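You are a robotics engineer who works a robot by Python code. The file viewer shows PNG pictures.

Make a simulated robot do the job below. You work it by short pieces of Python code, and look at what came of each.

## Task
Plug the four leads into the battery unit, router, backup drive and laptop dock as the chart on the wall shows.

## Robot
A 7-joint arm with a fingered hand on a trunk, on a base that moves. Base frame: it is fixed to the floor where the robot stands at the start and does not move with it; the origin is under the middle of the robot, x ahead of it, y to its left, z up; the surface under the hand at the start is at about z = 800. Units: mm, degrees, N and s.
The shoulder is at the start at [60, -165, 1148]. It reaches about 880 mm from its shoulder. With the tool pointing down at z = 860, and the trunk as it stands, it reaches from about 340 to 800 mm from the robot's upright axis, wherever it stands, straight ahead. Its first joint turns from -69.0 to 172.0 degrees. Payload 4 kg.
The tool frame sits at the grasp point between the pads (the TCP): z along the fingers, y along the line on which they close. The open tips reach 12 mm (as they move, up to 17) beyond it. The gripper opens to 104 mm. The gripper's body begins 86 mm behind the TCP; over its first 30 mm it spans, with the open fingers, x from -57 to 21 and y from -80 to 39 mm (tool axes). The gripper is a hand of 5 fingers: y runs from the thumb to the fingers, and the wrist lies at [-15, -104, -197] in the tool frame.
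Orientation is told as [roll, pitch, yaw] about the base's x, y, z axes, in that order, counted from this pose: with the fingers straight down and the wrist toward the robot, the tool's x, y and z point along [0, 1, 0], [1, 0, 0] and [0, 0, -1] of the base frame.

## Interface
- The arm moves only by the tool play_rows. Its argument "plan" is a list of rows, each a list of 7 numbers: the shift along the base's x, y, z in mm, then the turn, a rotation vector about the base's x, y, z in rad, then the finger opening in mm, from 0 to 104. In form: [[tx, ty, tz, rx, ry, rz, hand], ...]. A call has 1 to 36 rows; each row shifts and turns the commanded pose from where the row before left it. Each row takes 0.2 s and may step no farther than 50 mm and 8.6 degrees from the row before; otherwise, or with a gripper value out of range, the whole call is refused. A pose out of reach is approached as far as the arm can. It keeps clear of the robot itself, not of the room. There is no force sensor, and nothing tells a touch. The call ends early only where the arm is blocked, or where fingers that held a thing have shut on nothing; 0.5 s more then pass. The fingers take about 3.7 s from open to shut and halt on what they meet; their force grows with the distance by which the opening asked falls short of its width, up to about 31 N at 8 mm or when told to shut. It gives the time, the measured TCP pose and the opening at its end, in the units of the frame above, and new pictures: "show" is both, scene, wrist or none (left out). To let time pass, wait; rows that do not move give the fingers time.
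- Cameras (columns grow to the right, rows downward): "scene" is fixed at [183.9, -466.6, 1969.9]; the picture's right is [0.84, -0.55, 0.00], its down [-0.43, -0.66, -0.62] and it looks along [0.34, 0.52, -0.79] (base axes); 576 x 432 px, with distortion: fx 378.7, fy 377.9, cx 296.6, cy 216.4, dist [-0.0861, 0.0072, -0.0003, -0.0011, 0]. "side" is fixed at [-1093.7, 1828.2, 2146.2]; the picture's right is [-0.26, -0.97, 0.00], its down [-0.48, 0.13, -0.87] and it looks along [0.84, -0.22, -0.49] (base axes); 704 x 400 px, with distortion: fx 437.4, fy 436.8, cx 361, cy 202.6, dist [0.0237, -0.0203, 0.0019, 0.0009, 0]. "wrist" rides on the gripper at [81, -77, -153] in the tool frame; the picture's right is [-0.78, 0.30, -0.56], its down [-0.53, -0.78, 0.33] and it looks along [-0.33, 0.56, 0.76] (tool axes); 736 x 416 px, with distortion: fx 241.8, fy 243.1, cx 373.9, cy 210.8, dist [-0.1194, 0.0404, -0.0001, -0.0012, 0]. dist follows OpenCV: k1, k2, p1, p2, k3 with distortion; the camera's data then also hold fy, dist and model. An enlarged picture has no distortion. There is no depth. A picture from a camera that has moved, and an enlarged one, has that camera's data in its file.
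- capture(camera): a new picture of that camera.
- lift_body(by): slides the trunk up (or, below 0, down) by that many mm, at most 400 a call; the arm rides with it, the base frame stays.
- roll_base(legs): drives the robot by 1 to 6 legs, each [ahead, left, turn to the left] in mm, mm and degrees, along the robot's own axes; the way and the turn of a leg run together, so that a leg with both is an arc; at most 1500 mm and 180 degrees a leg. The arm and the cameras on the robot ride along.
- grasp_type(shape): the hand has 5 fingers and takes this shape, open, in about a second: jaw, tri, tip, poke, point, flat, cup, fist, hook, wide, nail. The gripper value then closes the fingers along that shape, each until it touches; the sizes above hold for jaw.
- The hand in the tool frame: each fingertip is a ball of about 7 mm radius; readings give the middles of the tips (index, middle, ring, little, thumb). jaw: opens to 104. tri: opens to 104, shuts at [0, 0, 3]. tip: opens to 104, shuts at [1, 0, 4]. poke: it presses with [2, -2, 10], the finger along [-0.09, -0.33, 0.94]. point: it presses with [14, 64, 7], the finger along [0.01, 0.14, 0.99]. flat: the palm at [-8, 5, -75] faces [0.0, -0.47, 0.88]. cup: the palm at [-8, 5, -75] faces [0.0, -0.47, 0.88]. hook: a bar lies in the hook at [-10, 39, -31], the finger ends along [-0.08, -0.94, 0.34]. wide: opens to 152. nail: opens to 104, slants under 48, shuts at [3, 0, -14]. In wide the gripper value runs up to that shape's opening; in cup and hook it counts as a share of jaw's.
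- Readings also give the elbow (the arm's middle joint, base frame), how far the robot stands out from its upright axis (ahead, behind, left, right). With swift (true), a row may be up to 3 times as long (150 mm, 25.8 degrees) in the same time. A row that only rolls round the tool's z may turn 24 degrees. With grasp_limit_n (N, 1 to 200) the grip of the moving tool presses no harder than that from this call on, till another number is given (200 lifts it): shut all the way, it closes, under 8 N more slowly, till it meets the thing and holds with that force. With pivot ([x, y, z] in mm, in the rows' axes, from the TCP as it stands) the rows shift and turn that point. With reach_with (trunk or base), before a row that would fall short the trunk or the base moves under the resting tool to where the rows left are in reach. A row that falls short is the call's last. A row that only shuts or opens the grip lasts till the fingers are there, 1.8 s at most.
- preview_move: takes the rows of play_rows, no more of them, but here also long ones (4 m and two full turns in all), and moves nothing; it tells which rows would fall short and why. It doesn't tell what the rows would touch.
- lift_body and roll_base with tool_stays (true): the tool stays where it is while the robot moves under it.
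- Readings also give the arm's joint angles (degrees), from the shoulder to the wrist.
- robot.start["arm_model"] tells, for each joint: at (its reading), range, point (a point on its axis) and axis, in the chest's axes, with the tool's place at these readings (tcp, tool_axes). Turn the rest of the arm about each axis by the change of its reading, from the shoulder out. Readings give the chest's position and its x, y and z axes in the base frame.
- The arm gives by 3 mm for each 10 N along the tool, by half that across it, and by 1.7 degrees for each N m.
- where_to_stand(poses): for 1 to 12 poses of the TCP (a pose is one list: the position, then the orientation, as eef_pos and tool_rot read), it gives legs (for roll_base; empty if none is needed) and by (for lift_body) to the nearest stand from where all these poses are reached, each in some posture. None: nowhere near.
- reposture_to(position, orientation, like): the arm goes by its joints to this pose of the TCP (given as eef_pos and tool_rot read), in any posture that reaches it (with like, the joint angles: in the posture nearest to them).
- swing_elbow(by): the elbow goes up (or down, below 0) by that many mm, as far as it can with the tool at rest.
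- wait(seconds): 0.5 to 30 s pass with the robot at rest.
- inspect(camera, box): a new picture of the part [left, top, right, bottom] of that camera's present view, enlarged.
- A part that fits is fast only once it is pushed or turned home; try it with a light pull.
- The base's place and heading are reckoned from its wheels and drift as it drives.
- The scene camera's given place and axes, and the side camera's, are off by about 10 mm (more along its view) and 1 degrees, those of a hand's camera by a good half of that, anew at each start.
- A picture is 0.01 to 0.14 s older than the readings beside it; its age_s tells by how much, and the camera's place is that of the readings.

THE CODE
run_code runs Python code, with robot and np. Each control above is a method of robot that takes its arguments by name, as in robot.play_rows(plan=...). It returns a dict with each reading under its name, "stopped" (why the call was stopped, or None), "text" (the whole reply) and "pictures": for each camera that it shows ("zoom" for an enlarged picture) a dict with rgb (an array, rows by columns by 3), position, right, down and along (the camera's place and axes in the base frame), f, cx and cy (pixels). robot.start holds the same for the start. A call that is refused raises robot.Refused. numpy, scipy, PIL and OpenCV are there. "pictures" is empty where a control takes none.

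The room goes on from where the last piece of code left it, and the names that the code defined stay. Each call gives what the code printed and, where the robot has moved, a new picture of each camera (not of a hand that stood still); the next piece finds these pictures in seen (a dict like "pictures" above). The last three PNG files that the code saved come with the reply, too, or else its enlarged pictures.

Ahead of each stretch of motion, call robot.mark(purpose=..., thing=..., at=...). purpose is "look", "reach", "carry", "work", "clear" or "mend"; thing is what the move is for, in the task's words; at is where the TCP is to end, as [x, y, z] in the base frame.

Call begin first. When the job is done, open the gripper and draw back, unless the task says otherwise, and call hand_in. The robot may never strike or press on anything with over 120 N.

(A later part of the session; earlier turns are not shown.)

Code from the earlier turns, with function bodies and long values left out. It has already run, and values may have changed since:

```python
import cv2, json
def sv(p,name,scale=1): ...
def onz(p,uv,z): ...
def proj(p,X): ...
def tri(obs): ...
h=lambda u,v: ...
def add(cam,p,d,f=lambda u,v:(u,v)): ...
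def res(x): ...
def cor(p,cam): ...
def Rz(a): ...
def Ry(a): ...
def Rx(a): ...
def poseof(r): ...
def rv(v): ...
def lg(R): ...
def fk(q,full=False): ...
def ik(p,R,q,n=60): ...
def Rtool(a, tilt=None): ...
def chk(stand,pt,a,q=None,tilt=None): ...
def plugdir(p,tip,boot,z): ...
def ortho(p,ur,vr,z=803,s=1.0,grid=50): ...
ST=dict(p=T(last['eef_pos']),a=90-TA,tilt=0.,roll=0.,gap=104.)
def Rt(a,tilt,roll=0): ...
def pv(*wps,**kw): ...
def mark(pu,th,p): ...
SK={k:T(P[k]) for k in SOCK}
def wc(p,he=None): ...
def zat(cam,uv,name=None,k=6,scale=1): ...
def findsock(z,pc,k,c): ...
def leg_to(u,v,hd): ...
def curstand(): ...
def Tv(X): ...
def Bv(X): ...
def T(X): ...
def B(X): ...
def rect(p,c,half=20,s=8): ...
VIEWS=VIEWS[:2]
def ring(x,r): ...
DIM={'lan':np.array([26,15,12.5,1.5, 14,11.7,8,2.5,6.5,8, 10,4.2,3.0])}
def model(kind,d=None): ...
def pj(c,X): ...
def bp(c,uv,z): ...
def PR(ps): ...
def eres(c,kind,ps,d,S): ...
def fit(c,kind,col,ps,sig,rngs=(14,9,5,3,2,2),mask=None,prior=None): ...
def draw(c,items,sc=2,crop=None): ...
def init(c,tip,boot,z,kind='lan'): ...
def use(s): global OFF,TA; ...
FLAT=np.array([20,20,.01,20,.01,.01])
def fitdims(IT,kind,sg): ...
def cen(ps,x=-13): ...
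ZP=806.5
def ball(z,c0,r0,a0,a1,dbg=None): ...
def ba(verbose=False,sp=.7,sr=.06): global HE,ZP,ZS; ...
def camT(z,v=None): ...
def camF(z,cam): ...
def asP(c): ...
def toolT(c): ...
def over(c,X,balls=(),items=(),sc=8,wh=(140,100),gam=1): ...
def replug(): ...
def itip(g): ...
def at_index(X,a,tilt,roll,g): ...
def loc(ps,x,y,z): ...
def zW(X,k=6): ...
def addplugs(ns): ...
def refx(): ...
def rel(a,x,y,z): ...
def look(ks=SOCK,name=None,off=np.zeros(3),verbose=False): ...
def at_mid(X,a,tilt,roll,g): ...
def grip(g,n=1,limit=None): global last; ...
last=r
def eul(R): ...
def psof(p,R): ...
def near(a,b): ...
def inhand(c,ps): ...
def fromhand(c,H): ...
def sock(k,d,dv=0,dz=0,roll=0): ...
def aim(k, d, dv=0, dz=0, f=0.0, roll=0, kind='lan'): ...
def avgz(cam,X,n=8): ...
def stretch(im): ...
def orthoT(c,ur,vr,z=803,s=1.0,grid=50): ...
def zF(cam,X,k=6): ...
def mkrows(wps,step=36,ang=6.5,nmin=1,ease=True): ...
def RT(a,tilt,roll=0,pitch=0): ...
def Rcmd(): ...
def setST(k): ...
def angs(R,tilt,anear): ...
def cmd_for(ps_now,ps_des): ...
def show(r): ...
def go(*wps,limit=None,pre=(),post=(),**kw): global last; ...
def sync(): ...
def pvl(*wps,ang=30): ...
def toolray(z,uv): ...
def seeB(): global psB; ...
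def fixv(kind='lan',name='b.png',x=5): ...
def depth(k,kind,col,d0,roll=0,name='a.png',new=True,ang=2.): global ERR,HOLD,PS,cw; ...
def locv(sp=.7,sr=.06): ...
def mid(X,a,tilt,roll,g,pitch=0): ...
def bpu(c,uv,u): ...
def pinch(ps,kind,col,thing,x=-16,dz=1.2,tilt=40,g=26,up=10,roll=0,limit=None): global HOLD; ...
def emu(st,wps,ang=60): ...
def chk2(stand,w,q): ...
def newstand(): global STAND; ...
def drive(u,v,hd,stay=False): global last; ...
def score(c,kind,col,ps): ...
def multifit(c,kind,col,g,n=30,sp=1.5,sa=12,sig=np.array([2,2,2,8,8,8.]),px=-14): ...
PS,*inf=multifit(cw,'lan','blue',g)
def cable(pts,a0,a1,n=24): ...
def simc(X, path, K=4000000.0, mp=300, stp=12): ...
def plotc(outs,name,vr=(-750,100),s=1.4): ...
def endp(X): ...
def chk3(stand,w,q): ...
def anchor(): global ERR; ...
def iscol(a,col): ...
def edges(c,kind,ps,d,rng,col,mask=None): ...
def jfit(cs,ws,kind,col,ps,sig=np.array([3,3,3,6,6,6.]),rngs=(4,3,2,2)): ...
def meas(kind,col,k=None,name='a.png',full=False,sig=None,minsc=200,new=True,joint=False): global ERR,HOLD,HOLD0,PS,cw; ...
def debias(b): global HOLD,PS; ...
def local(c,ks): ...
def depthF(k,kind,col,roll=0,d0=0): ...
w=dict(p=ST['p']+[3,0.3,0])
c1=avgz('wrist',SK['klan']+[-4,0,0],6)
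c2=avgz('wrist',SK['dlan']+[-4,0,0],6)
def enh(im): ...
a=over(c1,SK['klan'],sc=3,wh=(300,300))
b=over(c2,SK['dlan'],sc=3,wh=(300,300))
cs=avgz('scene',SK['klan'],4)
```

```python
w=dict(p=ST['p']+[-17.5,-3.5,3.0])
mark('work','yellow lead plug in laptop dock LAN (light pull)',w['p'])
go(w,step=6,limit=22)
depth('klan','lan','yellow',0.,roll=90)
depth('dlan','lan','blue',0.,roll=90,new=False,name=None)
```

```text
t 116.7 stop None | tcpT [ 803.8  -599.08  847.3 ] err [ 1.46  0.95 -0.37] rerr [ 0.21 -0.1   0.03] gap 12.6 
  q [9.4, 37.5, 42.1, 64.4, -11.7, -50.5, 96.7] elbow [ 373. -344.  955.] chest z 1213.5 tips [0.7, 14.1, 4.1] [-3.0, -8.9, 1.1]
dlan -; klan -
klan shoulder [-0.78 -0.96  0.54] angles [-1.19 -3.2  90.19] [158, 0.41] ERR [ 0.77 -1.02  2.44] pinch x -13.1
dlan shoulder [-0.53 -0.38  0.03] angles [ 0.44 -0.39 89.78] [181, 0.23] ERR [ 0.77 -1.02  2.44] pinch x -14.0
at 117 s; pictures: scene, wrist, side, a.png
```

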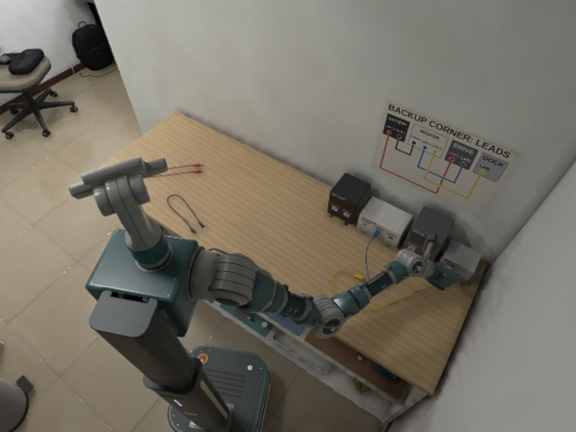

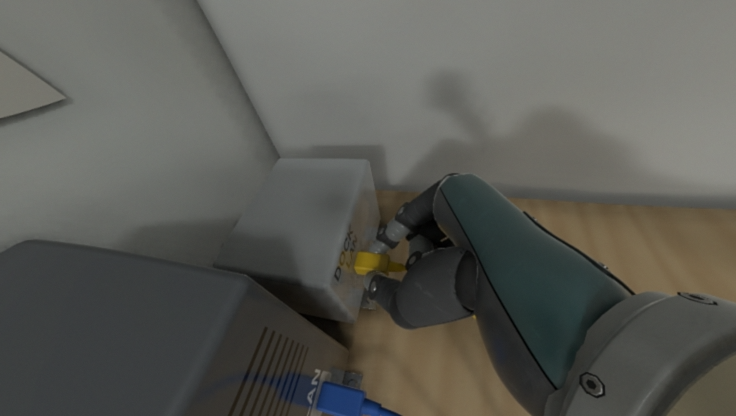

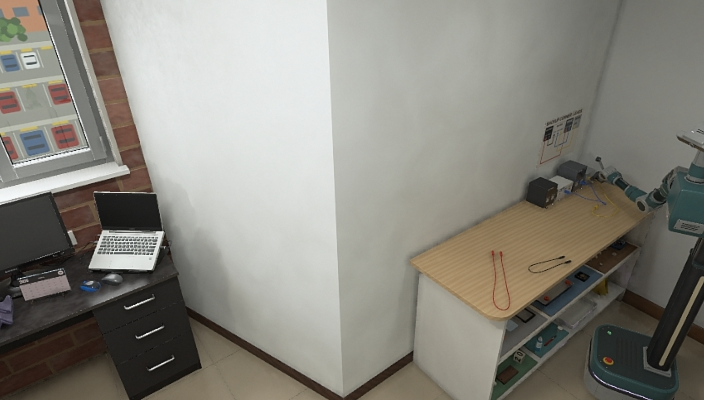

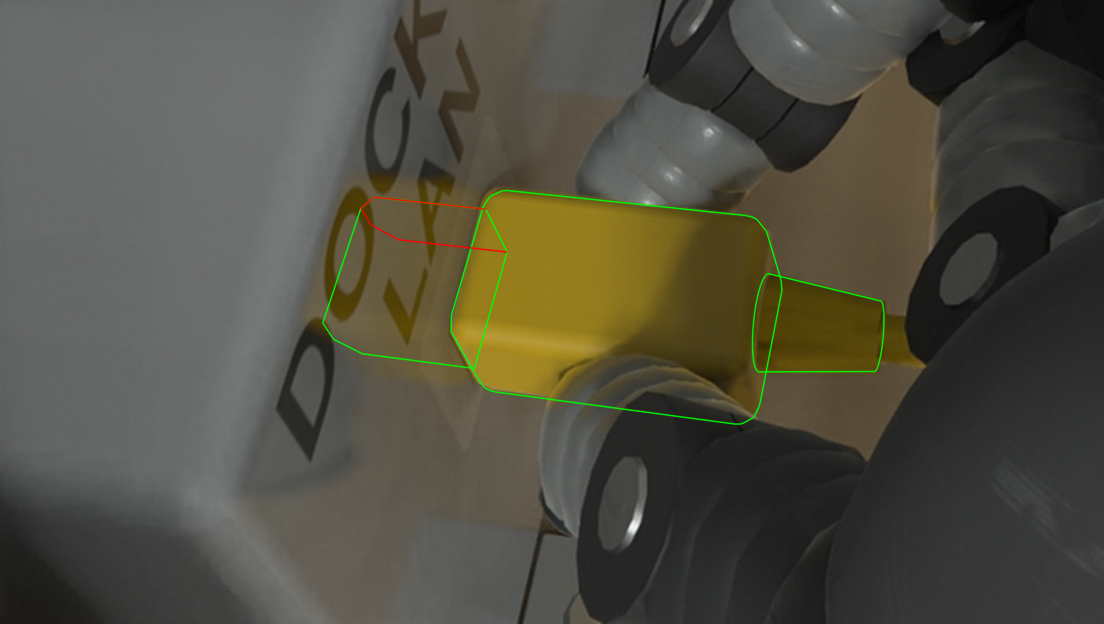

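```python
X=np.array([640,-345,808.])
cs=avgz('scene',X,3);cd=avgz('side',X,3)
sv(orthoT(cs,(560,740),(-440,-240),z=808,s=5,grid=20),'a.png')
c2=zF('scene',[640,-450,810],k=2.5)
sv(orthoT(c2,(400,840),(-740,-180),z=805,s=2),'b.png')
sv(over(cd,X,sc=4,wh=(330,220),gam=.8),'c.png')
print(FLAT,DIM)
```

```text
[20.   20.    0.01 20.    0.01  0.01] {'lan': array([26.01, 13.  , 14.8 ,  2.09, 12.9 ,  8.02, 11.61,  2.04,  3.19, 11.61,  9.87,  4.14,  2.92])}
at 117 s; pictures: a.png, b.png, c.png
```

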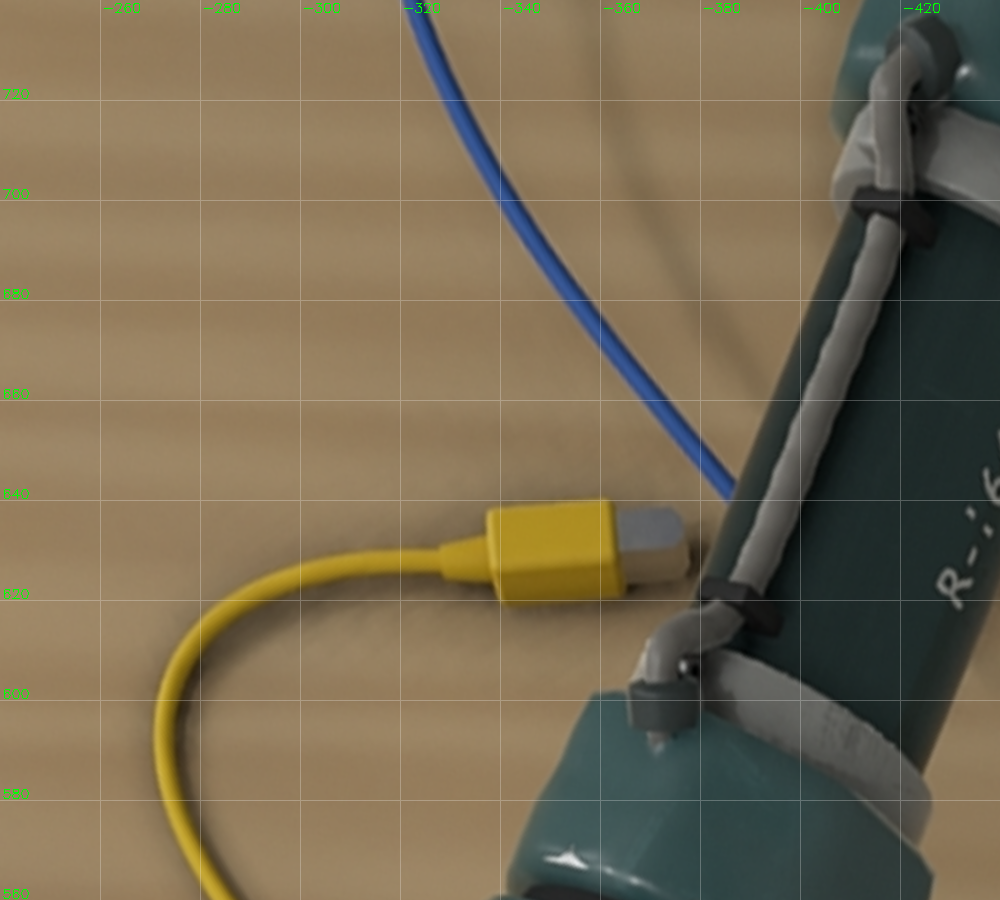

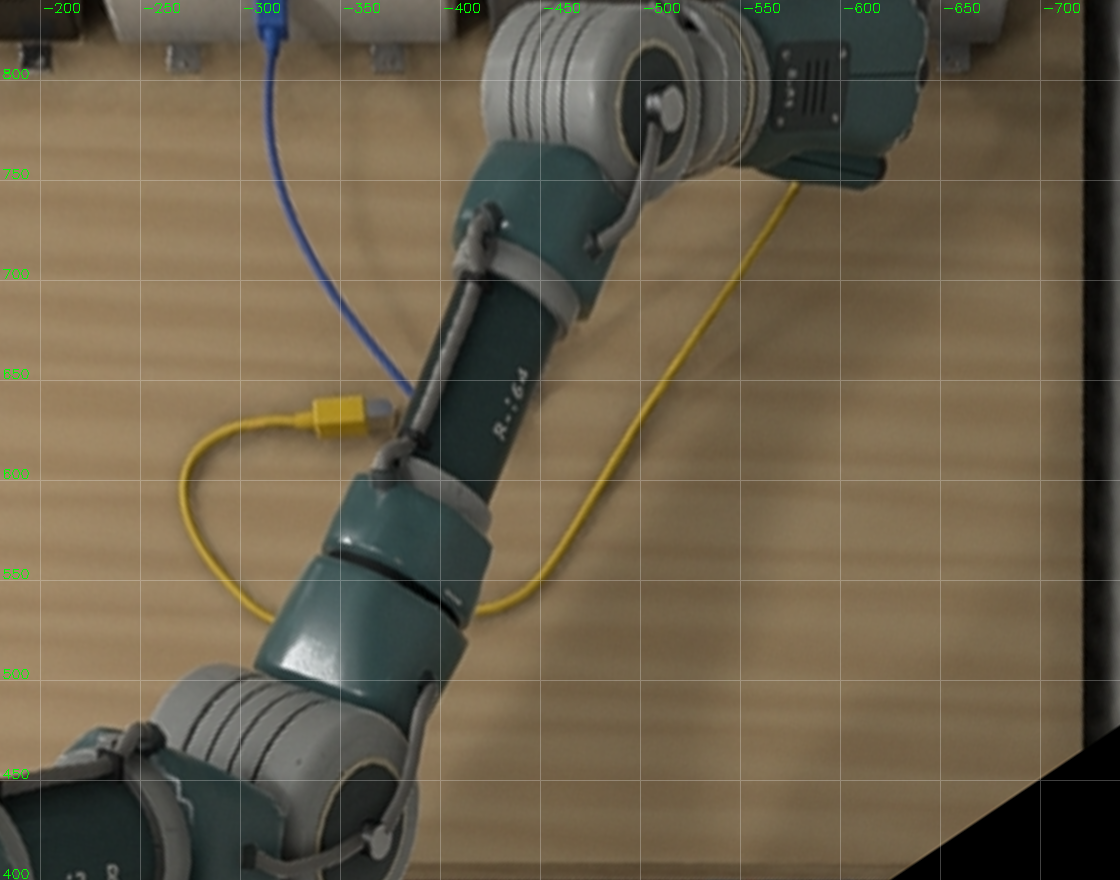

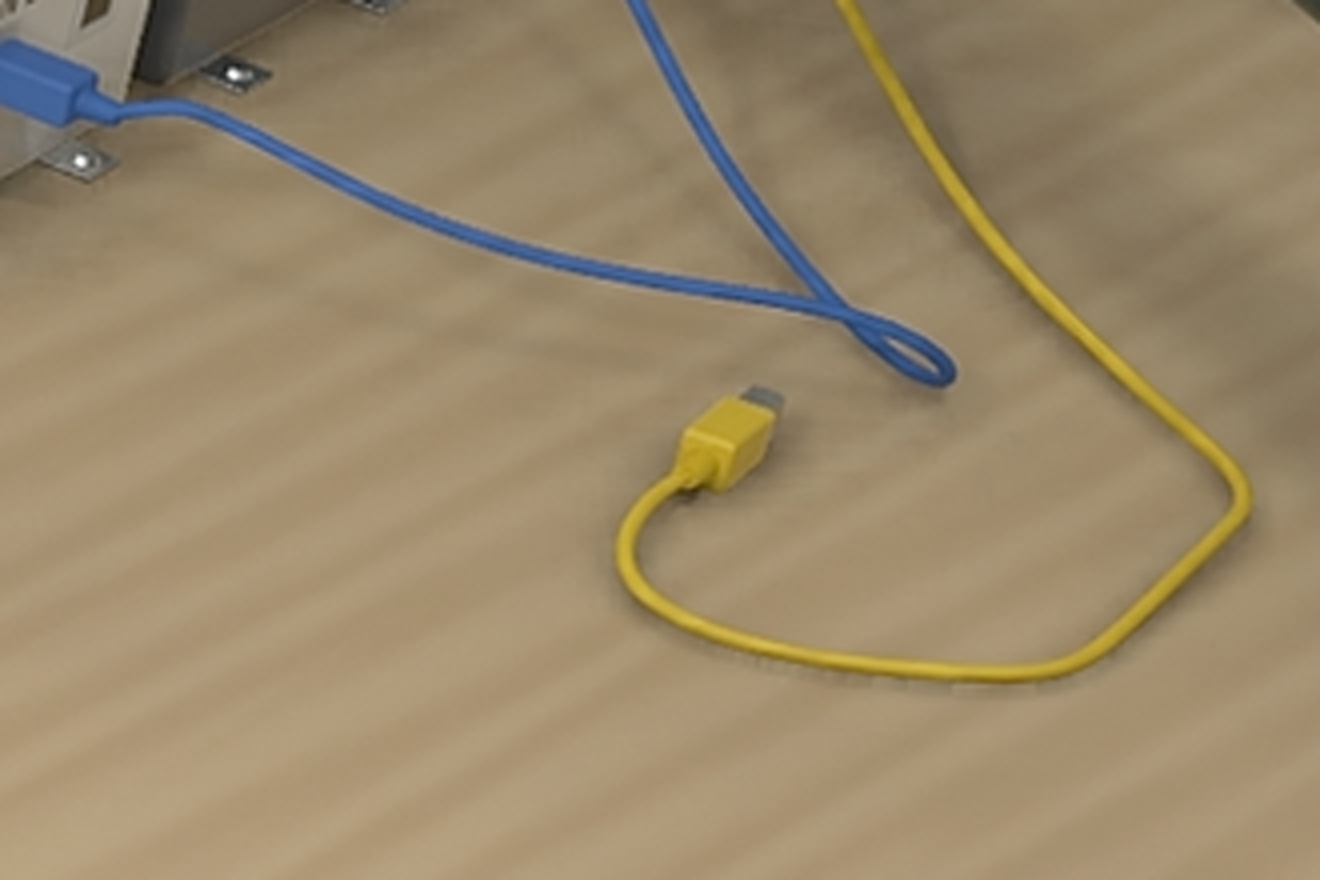

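```python
g=np.array([630,-363.5,ZP,-86,0,0.])
y1,*inf=fit(cs,'lan','yellow',g,FLAT,rngs=(6,4,3,2,2));print(y1,inf)
y1b,*inf=fit(cd,'lan','yellow',y1,FLAT,rngs=(6,4,3,2,2));print(y1b,inf)
print(curstand())
ERR=np.array([-.3,-.8,1.2])
c0=SK['klan']+[-13,0,0]
G=loc(y1,-16,0,1.2)
W=[mid(c0+[-18,0,30],-6,40,0,28),mid([745,-520,915],-30,40,0,28),mid([660,-380,900],-72,40,0,26),mid(G+[0,0,35],y1[3],40,0,24),mid(G,y1[3],40,0,24)]
pvl(*W)
for st in [(105,-44,24.6,1214),(105,-44,24.6,1280),(105,20,24.6,1214),(105,20,24.6,1280)]:
    q=np.array(last['joint_angles'] if 'joint_angles' in last else [9.4,37.5,42.1,64.4,-11.7,-50.5,96.7],float)
    for w in W: q,m,e=chk3(st,w,q)
    print(st,q,m,e)
```

```text
[ 630.29 -364.21  808.58  -85.25   -0.      0.  ] [83, 0.01, array([0.08, 0.12, 0.01, 0.26, 0.01, 0.01])]
[ 631.49 -368.29  808.58  -85.59   -0.      0.  ] [19, 0.02, array([0.28, 0.66, 0.01, 0.99, 0.01, 0.01])]
(np.float64(104.9879083517203), np.float64(-43.16340104512592), np.float64(24.47247331011811), 1213.5)
6 every row is in reach

(105, -44, 24.6, 1214) [  50.44   -8.29   76.     70.25 -102.28  -93.63  155.8 ] 14.707456416695793 [ 453.24  -30.74 1002.82]
(105, -44, 24.6, 1280) [ 46.33  -4.2   76.79  58.08 -97.89 -92.02 165.38] 6.6203055617361795 [ 449.67  -59.22 1049.37]
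(105, 20, 24.6, 1214) [  50.04   -1.16   78.34   67.85 -101.39  -89.86  152.02] 19.982089538724207 [469.88  -5.92 999.77]
(105, 20, 24.6, 1280) [ 45.44   2.82  78.53  55.31 -96.89 -88.76 161.87] 10.131222722626438 [ 462.15  -35.5  1046.48]
at 117 s; pictures: scene, wrist, side
```

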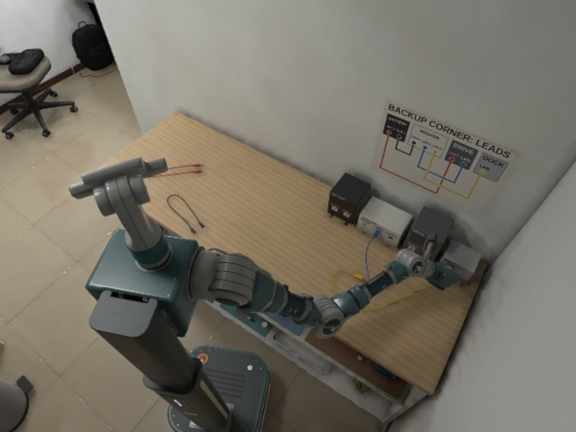

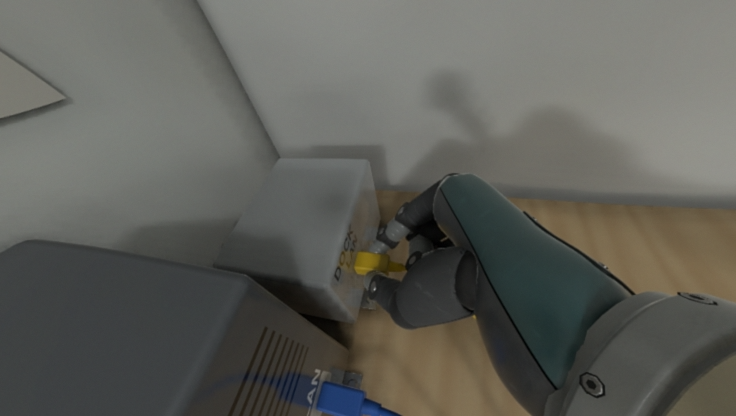

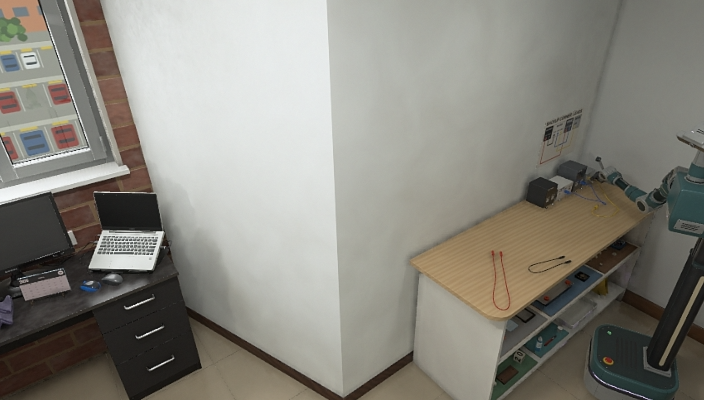

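```python
mark('clear','yellow lead plug in laptop dock LAN',W[0]['p'])
go(W[0],pre=[28],step=16)
mark('reach','yellow lead, second plug',W[3]['p'])
go(*W[1:4],step=40,ang=7.5)
VIEWS.append(look());locv()
cw=camT(zW(cen(y1,-10)));p,R=toolT(cw);ERR=p-ST['p'];print('ERR',ERR)
y1w,*inf=fit(cw,'lan','yellow',y1,FLAT,rngs=(28,18,10,5,3,2,2));print(y1w,inf)
sv(draw(cw,[('lan',y1w)],1.5),'a.png')
```

```text
t 119.1 stop None | tcpT [ 785.19 -599.51  877.8 ] err [-0.87  2.19  0.07] rerr [0.01 0.1  0.07] gap 29.5 
  q [7.7, 38.9, 43.6, 70.9, -7.9, -60.2, 91.4] elbow [ 369. -349.  961.] chest z 1213.5 tips [0.1, 19.9, 3.9] [-0.1, -21.9, 3.9]
t 122.2 stop None | tcpT [ 625.5  -343.25  844.8 ] err [-3.58  1.97 -1.46] rerr [-0.31  0.08 -0.08] gap 24.7 
  q [34.4, -1.8, 46.8, 79.0, -79.9, -115.1, 148.9] elbow [419. -82. 939.] chest z 1214.2 tips [0.3, 19.2, 4.0] [0.5, -20.1, 3.1]

ERR [-2.77  0.12 -0.36]
[ 631.28 -364.27  808.58  -85.3     0.      0.  ] [219, 0.24, array([0.01, 0.02, 0.01, 0.04, 0.01, 0.01])]
at 122 s; pictures: scene, wrist, side, a.png
```

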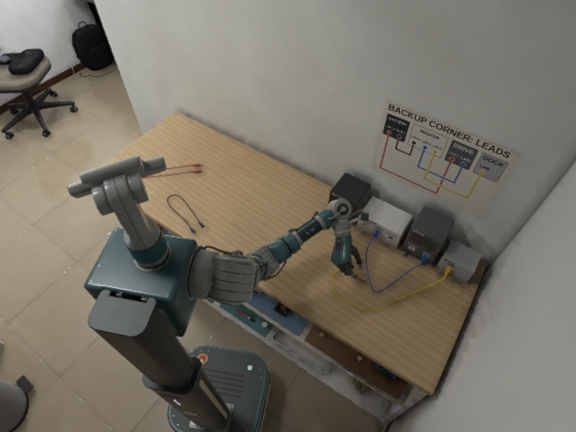

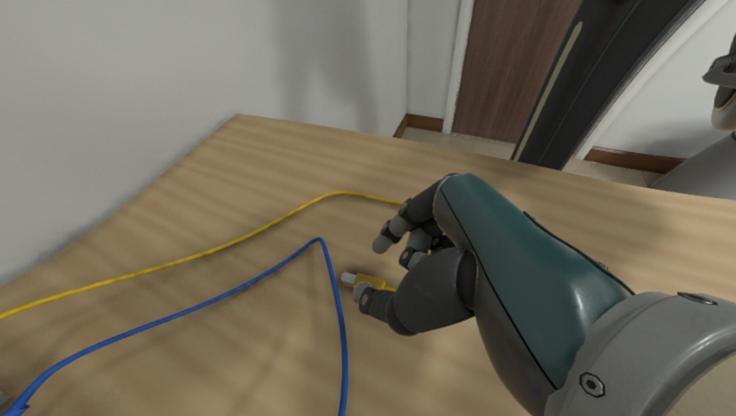

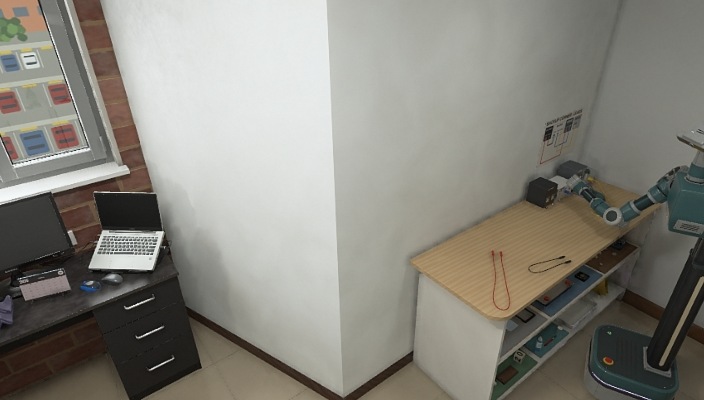

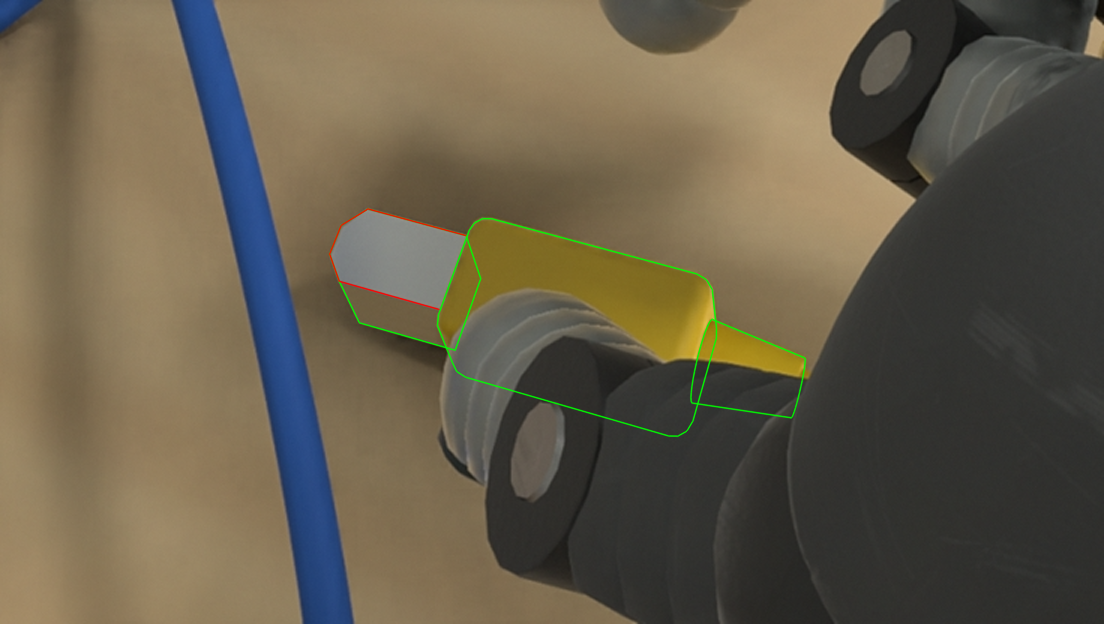

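```python
y1=(y1+y1w)/2
ERR=np.array([-2.2,0.,-0.1])
pinch(y1,'lan','yellow','yellow lead, second plug',x=-16,dz=1.2,g=24,limit=20)
```

```text
2 every row is in reach

t 125.0 stop None | tcpT [ 629.8  -344.41  811.7 ] err [-1.69  1.64 -0.86] rerr [-0.11  0.09 -0.05] gap 9.7 
  q [34.7, -1.8, 49.8, 73.2, -78.7, -111.3, 154.3] elbow [421. -84. 942.] chest z 1214.2 tips [1.2, 11.6, 3.6] [0.8, -11.3, 3.6]

plug [ 630.97 -364.13  811.09  -81.86   -0.64    1.86] score 306 [0.24, array([0.05, 0.04, 0.12, 0.09, 0.2 , 0.12])] 
  moved in hand [ 1.35  0.65  1.41  3.31 -0.75  1.96] ERR [-3.39 -0.54  0.97]
  pinch in plug [-15.52  -0.51  -0.39]
at 125 s; pictures: scene, wrist, side, a.png
```

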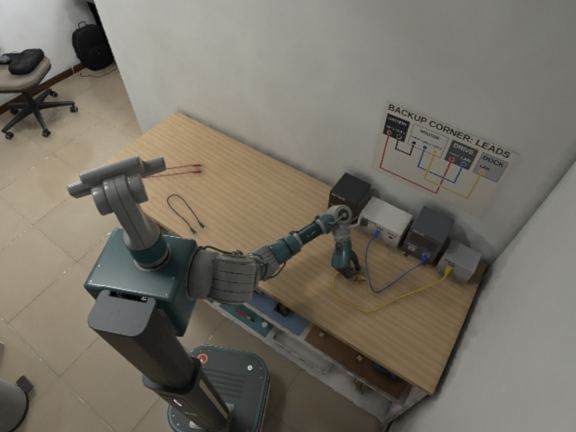

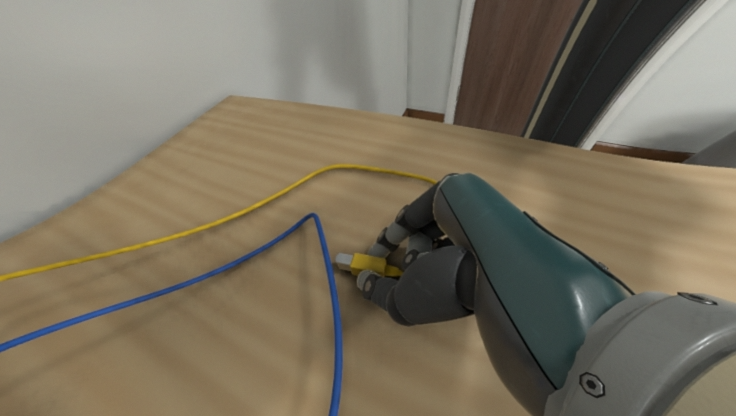

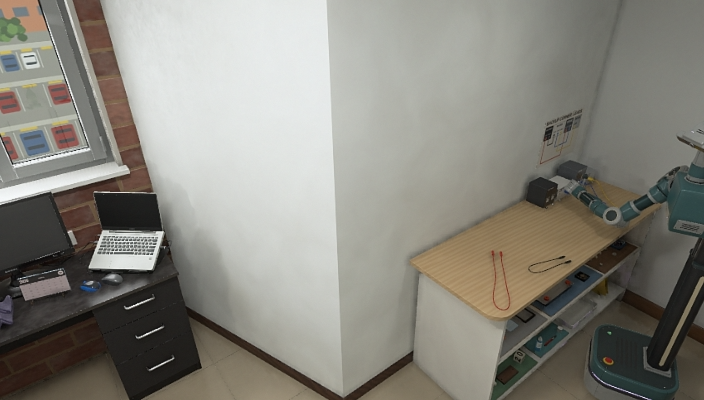

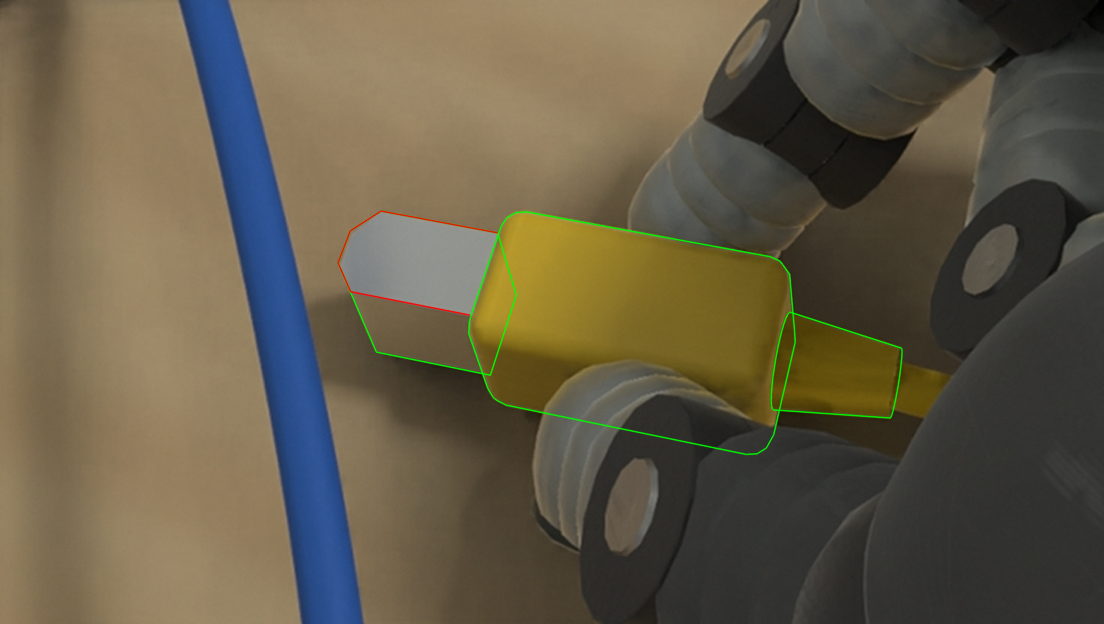

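```python
def carve(col,ur,vr,zr,cams,st=2.):
    U,V,Z=np.meshgrid(np.arange(*ur,st),np.arange(*vr,st),np.arange(*zr,st),indexing='ij');X=np.stack([U,V,Z],-1).reshape(-1,3);ok=np.ones(len(X),bool)
    for c in cams:
        m=cv2.dilate(iscol(c['rgb'].astype('f4'),col).astype('u1'),np.ones((3,3),'u1'))>0
        q=pj(c,X).round().astype(int);ins=(q[:,0]>=0)&(q[:,1]>=0)&(q[:,0]<m.shape[1])&(q[:,1]<m.shape[0]);o=np.zeros(len(X),bool);o[ins]=m[q[ins,1],q[ins,0]];ok&=o
    return X[ok]
X=np.array([690,-400,830.])
cams=[zF('scene',X,k=4),zF('side',X,k=6),camT(zW(np.array([650,-390,825.]),k=2))]
sv(cams[0]['rgb'],'a.png');sv(cams[1]['rgb'],'b.png');sv(cams[2]['rgb'],'c.png')
try:
    P=carve('blue',(580,800),(-440,-300),(800,880),[cams[0],cams[2]])
    for u in range(580,800,20):
        s=P[(P[:,0]>=u)&(P[:,0]<u+4)]
        if len(s): print(u,len(s),s.min(0),s.max(0))
except Exception as e: print(e)
```

```text
620 113 [ 620. -438.  800.] [ 622. -388.  850.]
640 111 [ 640. -384.  804.] [ 642. -368.  866.]
660 150 [ 660. -370.  802.] [ 662. -350.  878.]
680 206 [ 680. -358.  800.] [ 682. -336.  878.]
700 123 [ 700. -346.  800.] [ 702. -330.  874.]
at 125 s; pictures: a.png, b.png, c.png
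```

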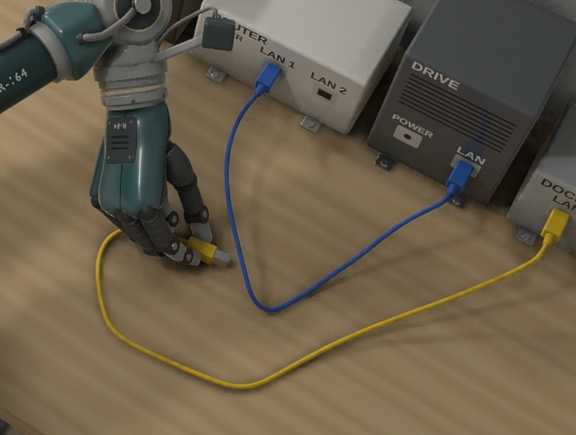

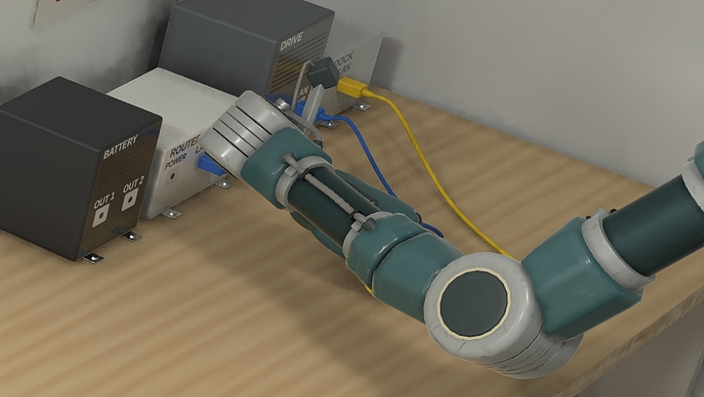

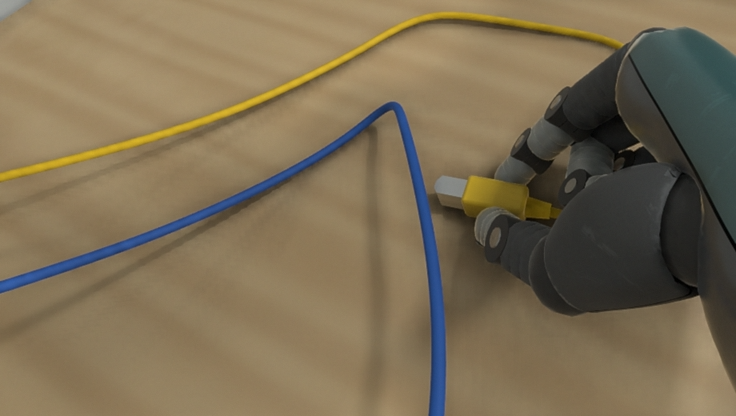

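```python
PSs=[[618,-351,830,-80,0,2],[622,-349,876,-62,0,6],[690,-365,891,-20,0,45],[760,-375,880,-3,0,80],sock('lan2',25,0,9,87)]
W=[cmd_for(PS,np.array(p,float)) for p in PSs]
for w in W: print({k:np.round(v,1) for k,v in w.items()})
W[-1]['p']=W[-1]['p']+ERR-np.array([-.5,0,0.5])
if pvl(*W):
    mark('carry','yellow lead plug to router LAN 2',W[-1]['p'])
    go(*W,step=26,ang=6.5)
    meas('lan','yellow','lan2',joint=True)
```

```text
{'p': array([ 617.9, -333. ,  831.3]), 'a': np.float64(-83.4), 'pitch': np.float64(0.6), 'roll': np.float64(0.2), 'tilt': np.float64(40.0)}
{'p': array([ 616.6, -333. ,  877.2]), 'a': np.float64(-65.5), 'pitch': np.float64(0.4), 'roll': np.float64(4.2), 'tilt': np.float64(40.0)}
{'p': array([ 676. , -360.1,  891.4]), 'a': np.float64(-22.9), 'pitch': np.float64(-1.9), 'roll': np.float64(43.1), 'tilt': np.float64(40.0)}
{'p': array([ 745.5, -375.8,  879.1]), 'a': np.float64(-4.3), 'pitch': np.float64(-3.2), 'roll': np.float64(78.1), 'tilt': np.float64(40.0)}
{'p': array([ 779.6, -376.6,  854.1]), 'a': np.float64(-0.9), 'pitch': np.float64(-3.3), 'roll': np.float64(85.1), 'tilt': np.float64(40.0)}
7 every row is in reach

t 130.1 stop None | tcpT [ 773.66 -376.96  856.1 ] err [-3.02  0.21  1.52] rerr [-0.18 -0.09 -0.03] gap 9.3 
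  q [25.9, 26.8, 69.6, 65.9, 32.0, -101.7, 90.3] elbow [ 427. -266.  953.] chest z 1213.8 tips [1.2, 11.6, 3.6] [1.0, -12.0, 2.3]
out1 -; out2 [ 4.3 -0.3]; rpow [ 3.4 -0.3]; lan1 -; lan2 [ 1.9 -0.1]; dpow [ 1.2 -0. ]; dlan -
  view d [ 0.4  -0.19 -0.68 -0.02  0.   -0.07] px 0.16
  wrist only: tip [-13.67   1.45  11.28] [-1.51 -0.54 86.66]
  joint [326, 34, 37]
plug [ 792.38 -373.25  857.72   -1.3    -0.65   86.65] score 305 [0.24, array([0.03, 0.11, 0.06, 0.2 , 0.1 , 0.12])] 
  moved in hand [ 0.34  0.56 -0.01 -1.24 -0.64 -0.28] ERR [-2.46  1.11  2.99]
  tip-socket [-13.71   1.36  11.32] shoulder [-26.61   1.65  11.47]
at 130 s; pictures: scene, wrist, side, a.png
```

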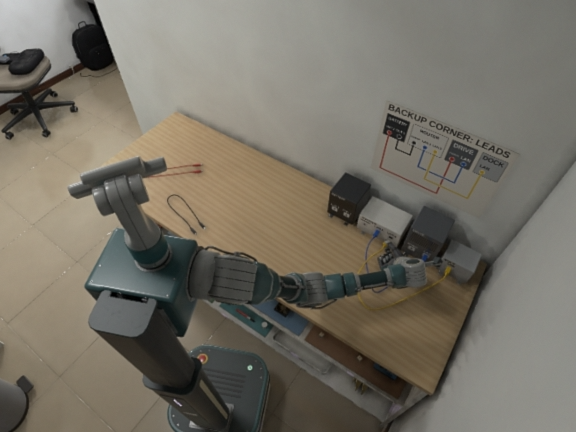

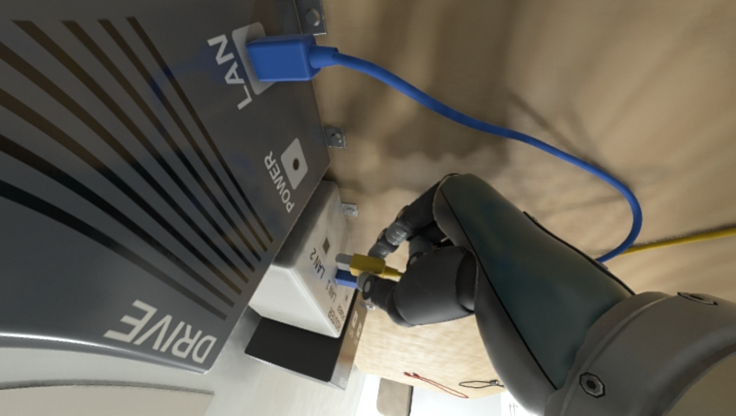

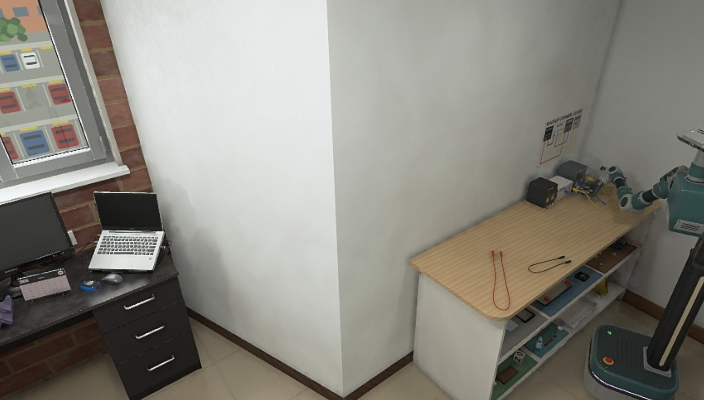

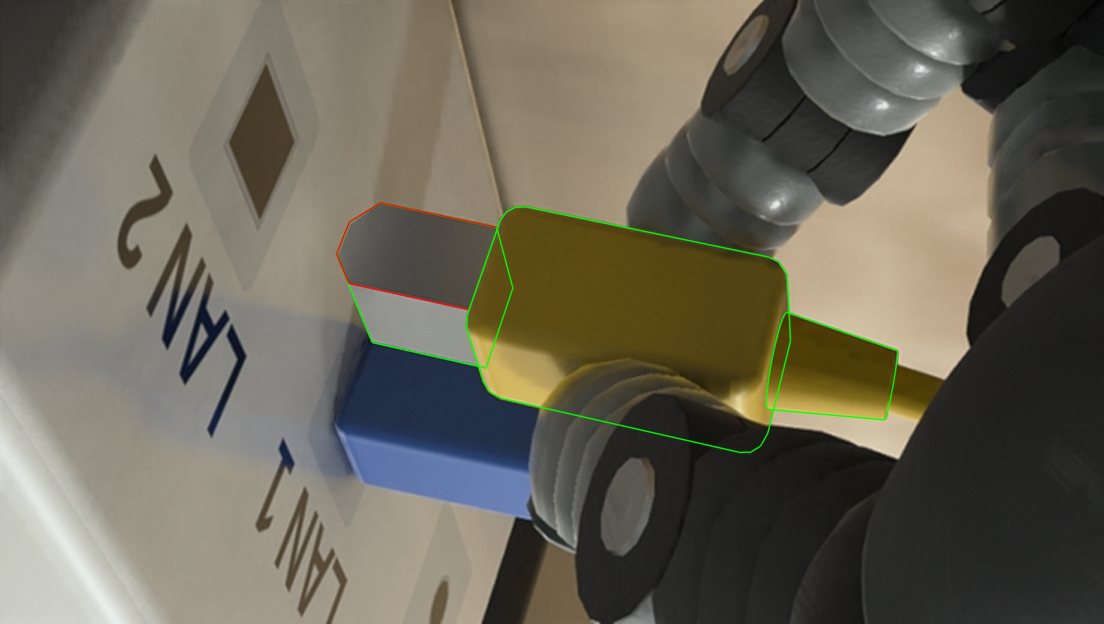

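```python
w=aim('lan2',-3,0,0,f=1,roll=89)
mark('carry','yellow lead plug to router LAN 2',w['p'])
go(w,step=6)
meas('lan','yellow','lan2',joint=True);fixv()
```

```text
t 131.3 stop None | tcpT [ 787.28 -378.35  841.4 ] err [-0.18  0.87 -1.38] rerr [-0.16  0.15  0.03] gap 10.0 
  q [27.4, 30.0, 69.6, 56.4, 33.0, -98.7, 86.9] elbow [ 437. -277.  965.] chest z 1213.8 tips [1.2, 11.6, 3.6] [1.0, -12.0, 2.3]
out1 -; out2 [-0.8 -0. ]; rpow [-0.8 -0.1]; lan1 -; lan2 -; dpow [-0.9 -0.1]; dlan -
  view d [-0.02  0.96  0.19 -0.02 -0.   -0.01] px 0.13
  wrist only: tip [-0.36 -1.26 -3.32] [-0.41 -0.19 89.24]
  joint [315, 42, 35]
plug [ 805.78 -375.87  842.88   -0.63   -0.09   89.27] score 297 [0.24, array([0.03, 0.11, 0.05, 0.2 , 0.09, 0.13])] 
  moved in hand [ 0.16  0.16 -0.21 -0.62  0.03  0.28] ERR [ 0.08 -0.01 -0.14]
  tip-socket [-0.3 -1.1 -3.4] shoulder [-13.2   -0.96  -3.38]
at 131 s; pictures: scene, wrist, side, a.png, b.png
```

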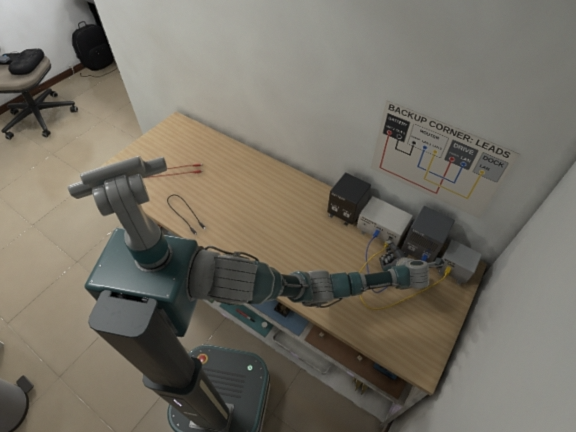

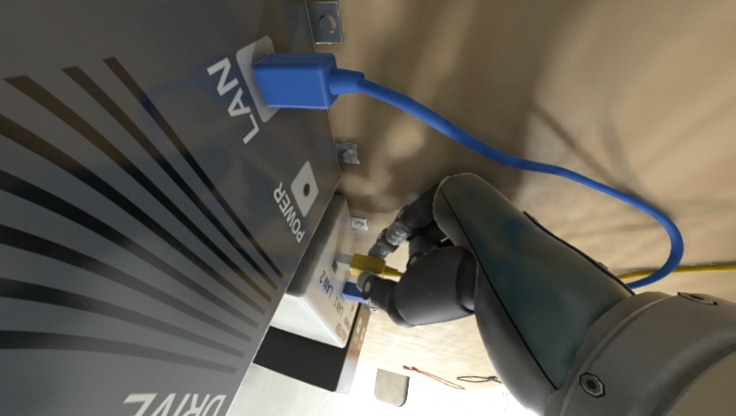

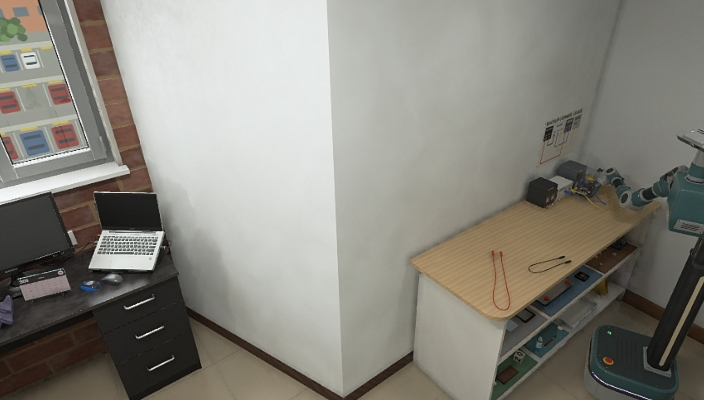

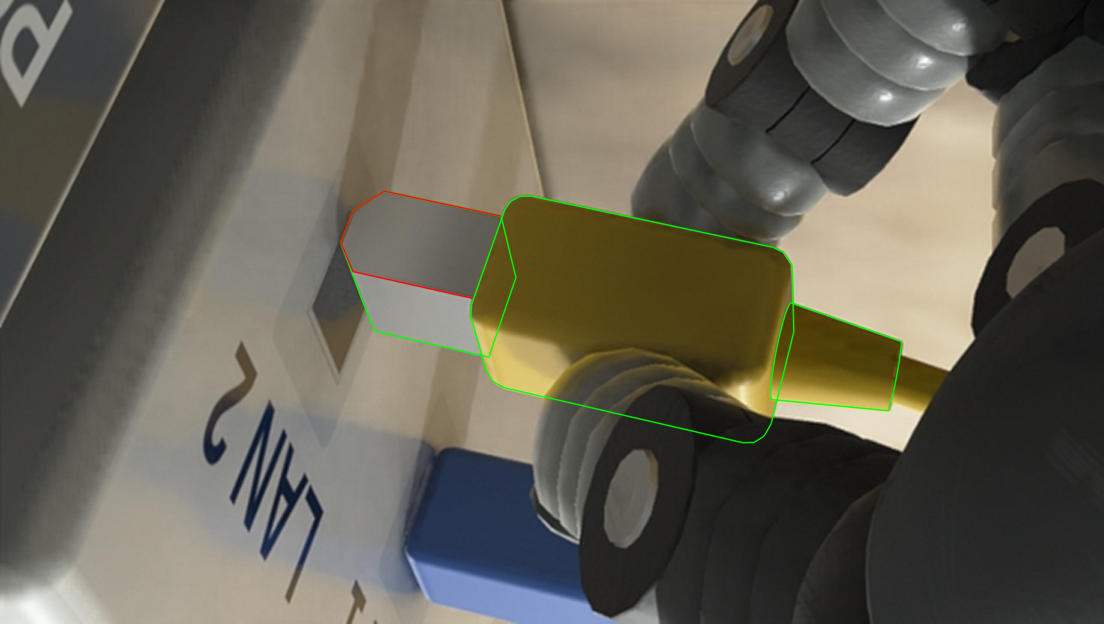

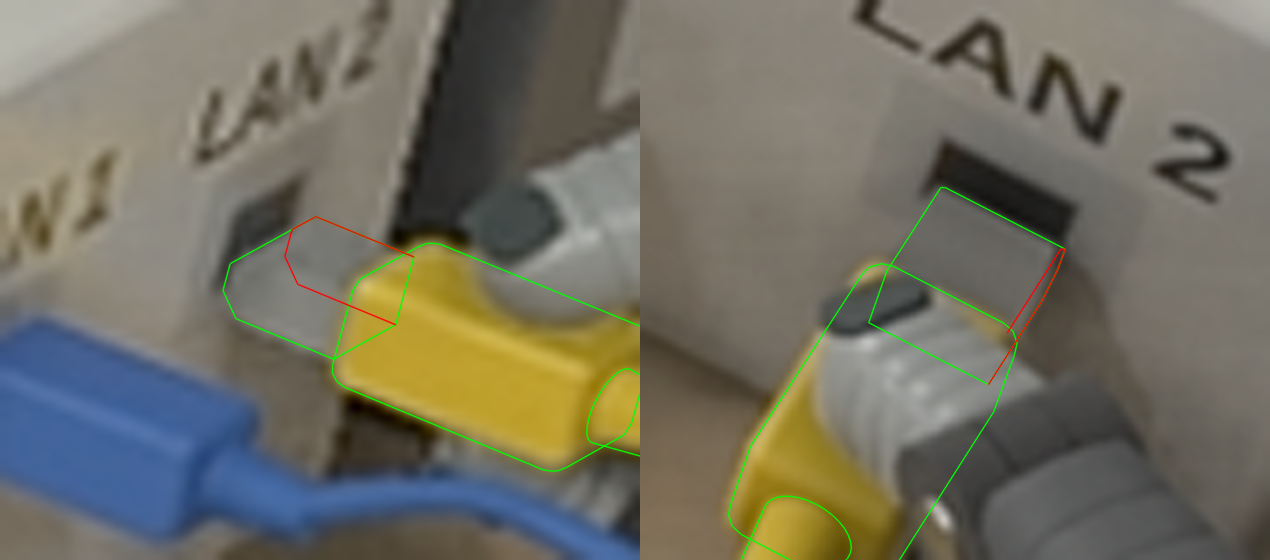

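```python
w=aim('lan2',-0.5,0,0,f=0.7,roll=89.5)
mark('carry','yellow lead plug to router LAN 2',w['p'])
go(w,step=3)
meas('lan','yellow','lan2',joint=True);fixv()
```

```text
t 131.9 stop None | tcpT [ 787.19 -378.31  844.4 ] err [-0.1   0.05 -1.73] rerr [-0.06 -0.09 -0.01] gap 10.0 
  q [27.6, 30.2, 69.5, 56.2, 33.3, -99.1, 86.6] elbow [ 436. -281.  965.] chest z 1213.8 tips [1.2, 11.6, 3.6] [1.0, -12.0, 2.3]
out1 -; out2 -; rpow [ 1.2 -1.1]; lan1 -; lan2 -; dpow [ 0.2 -1. ]; dlan -
  view d [ 0.27  0.19  0.6   0.02 -0.01 -0.  ] px 0.02
  wrist only: tip [-0.05 -0.14 -0.08] [ 0.27  0.02 89.6 ]
  joint [282, 34, 36]
plug [ 806.08 -374.9   846.08    0.05    0.13   89.67] score 274 [0.24, array([0.03, 0.12, 0.06, 0.27, 0.13, 0.13])] 
  moved in hand [-0.05 -0.1   0.07  0.15 -0.08  0.07] ERR [ 0.63  0.03 -0.48]
  tip-socket [-0.01  0.02 -0.15] shoulder [-12.91   0.    -0.18]
at 132 s; pictures: scene, wrist, side, a.png, b.png
```

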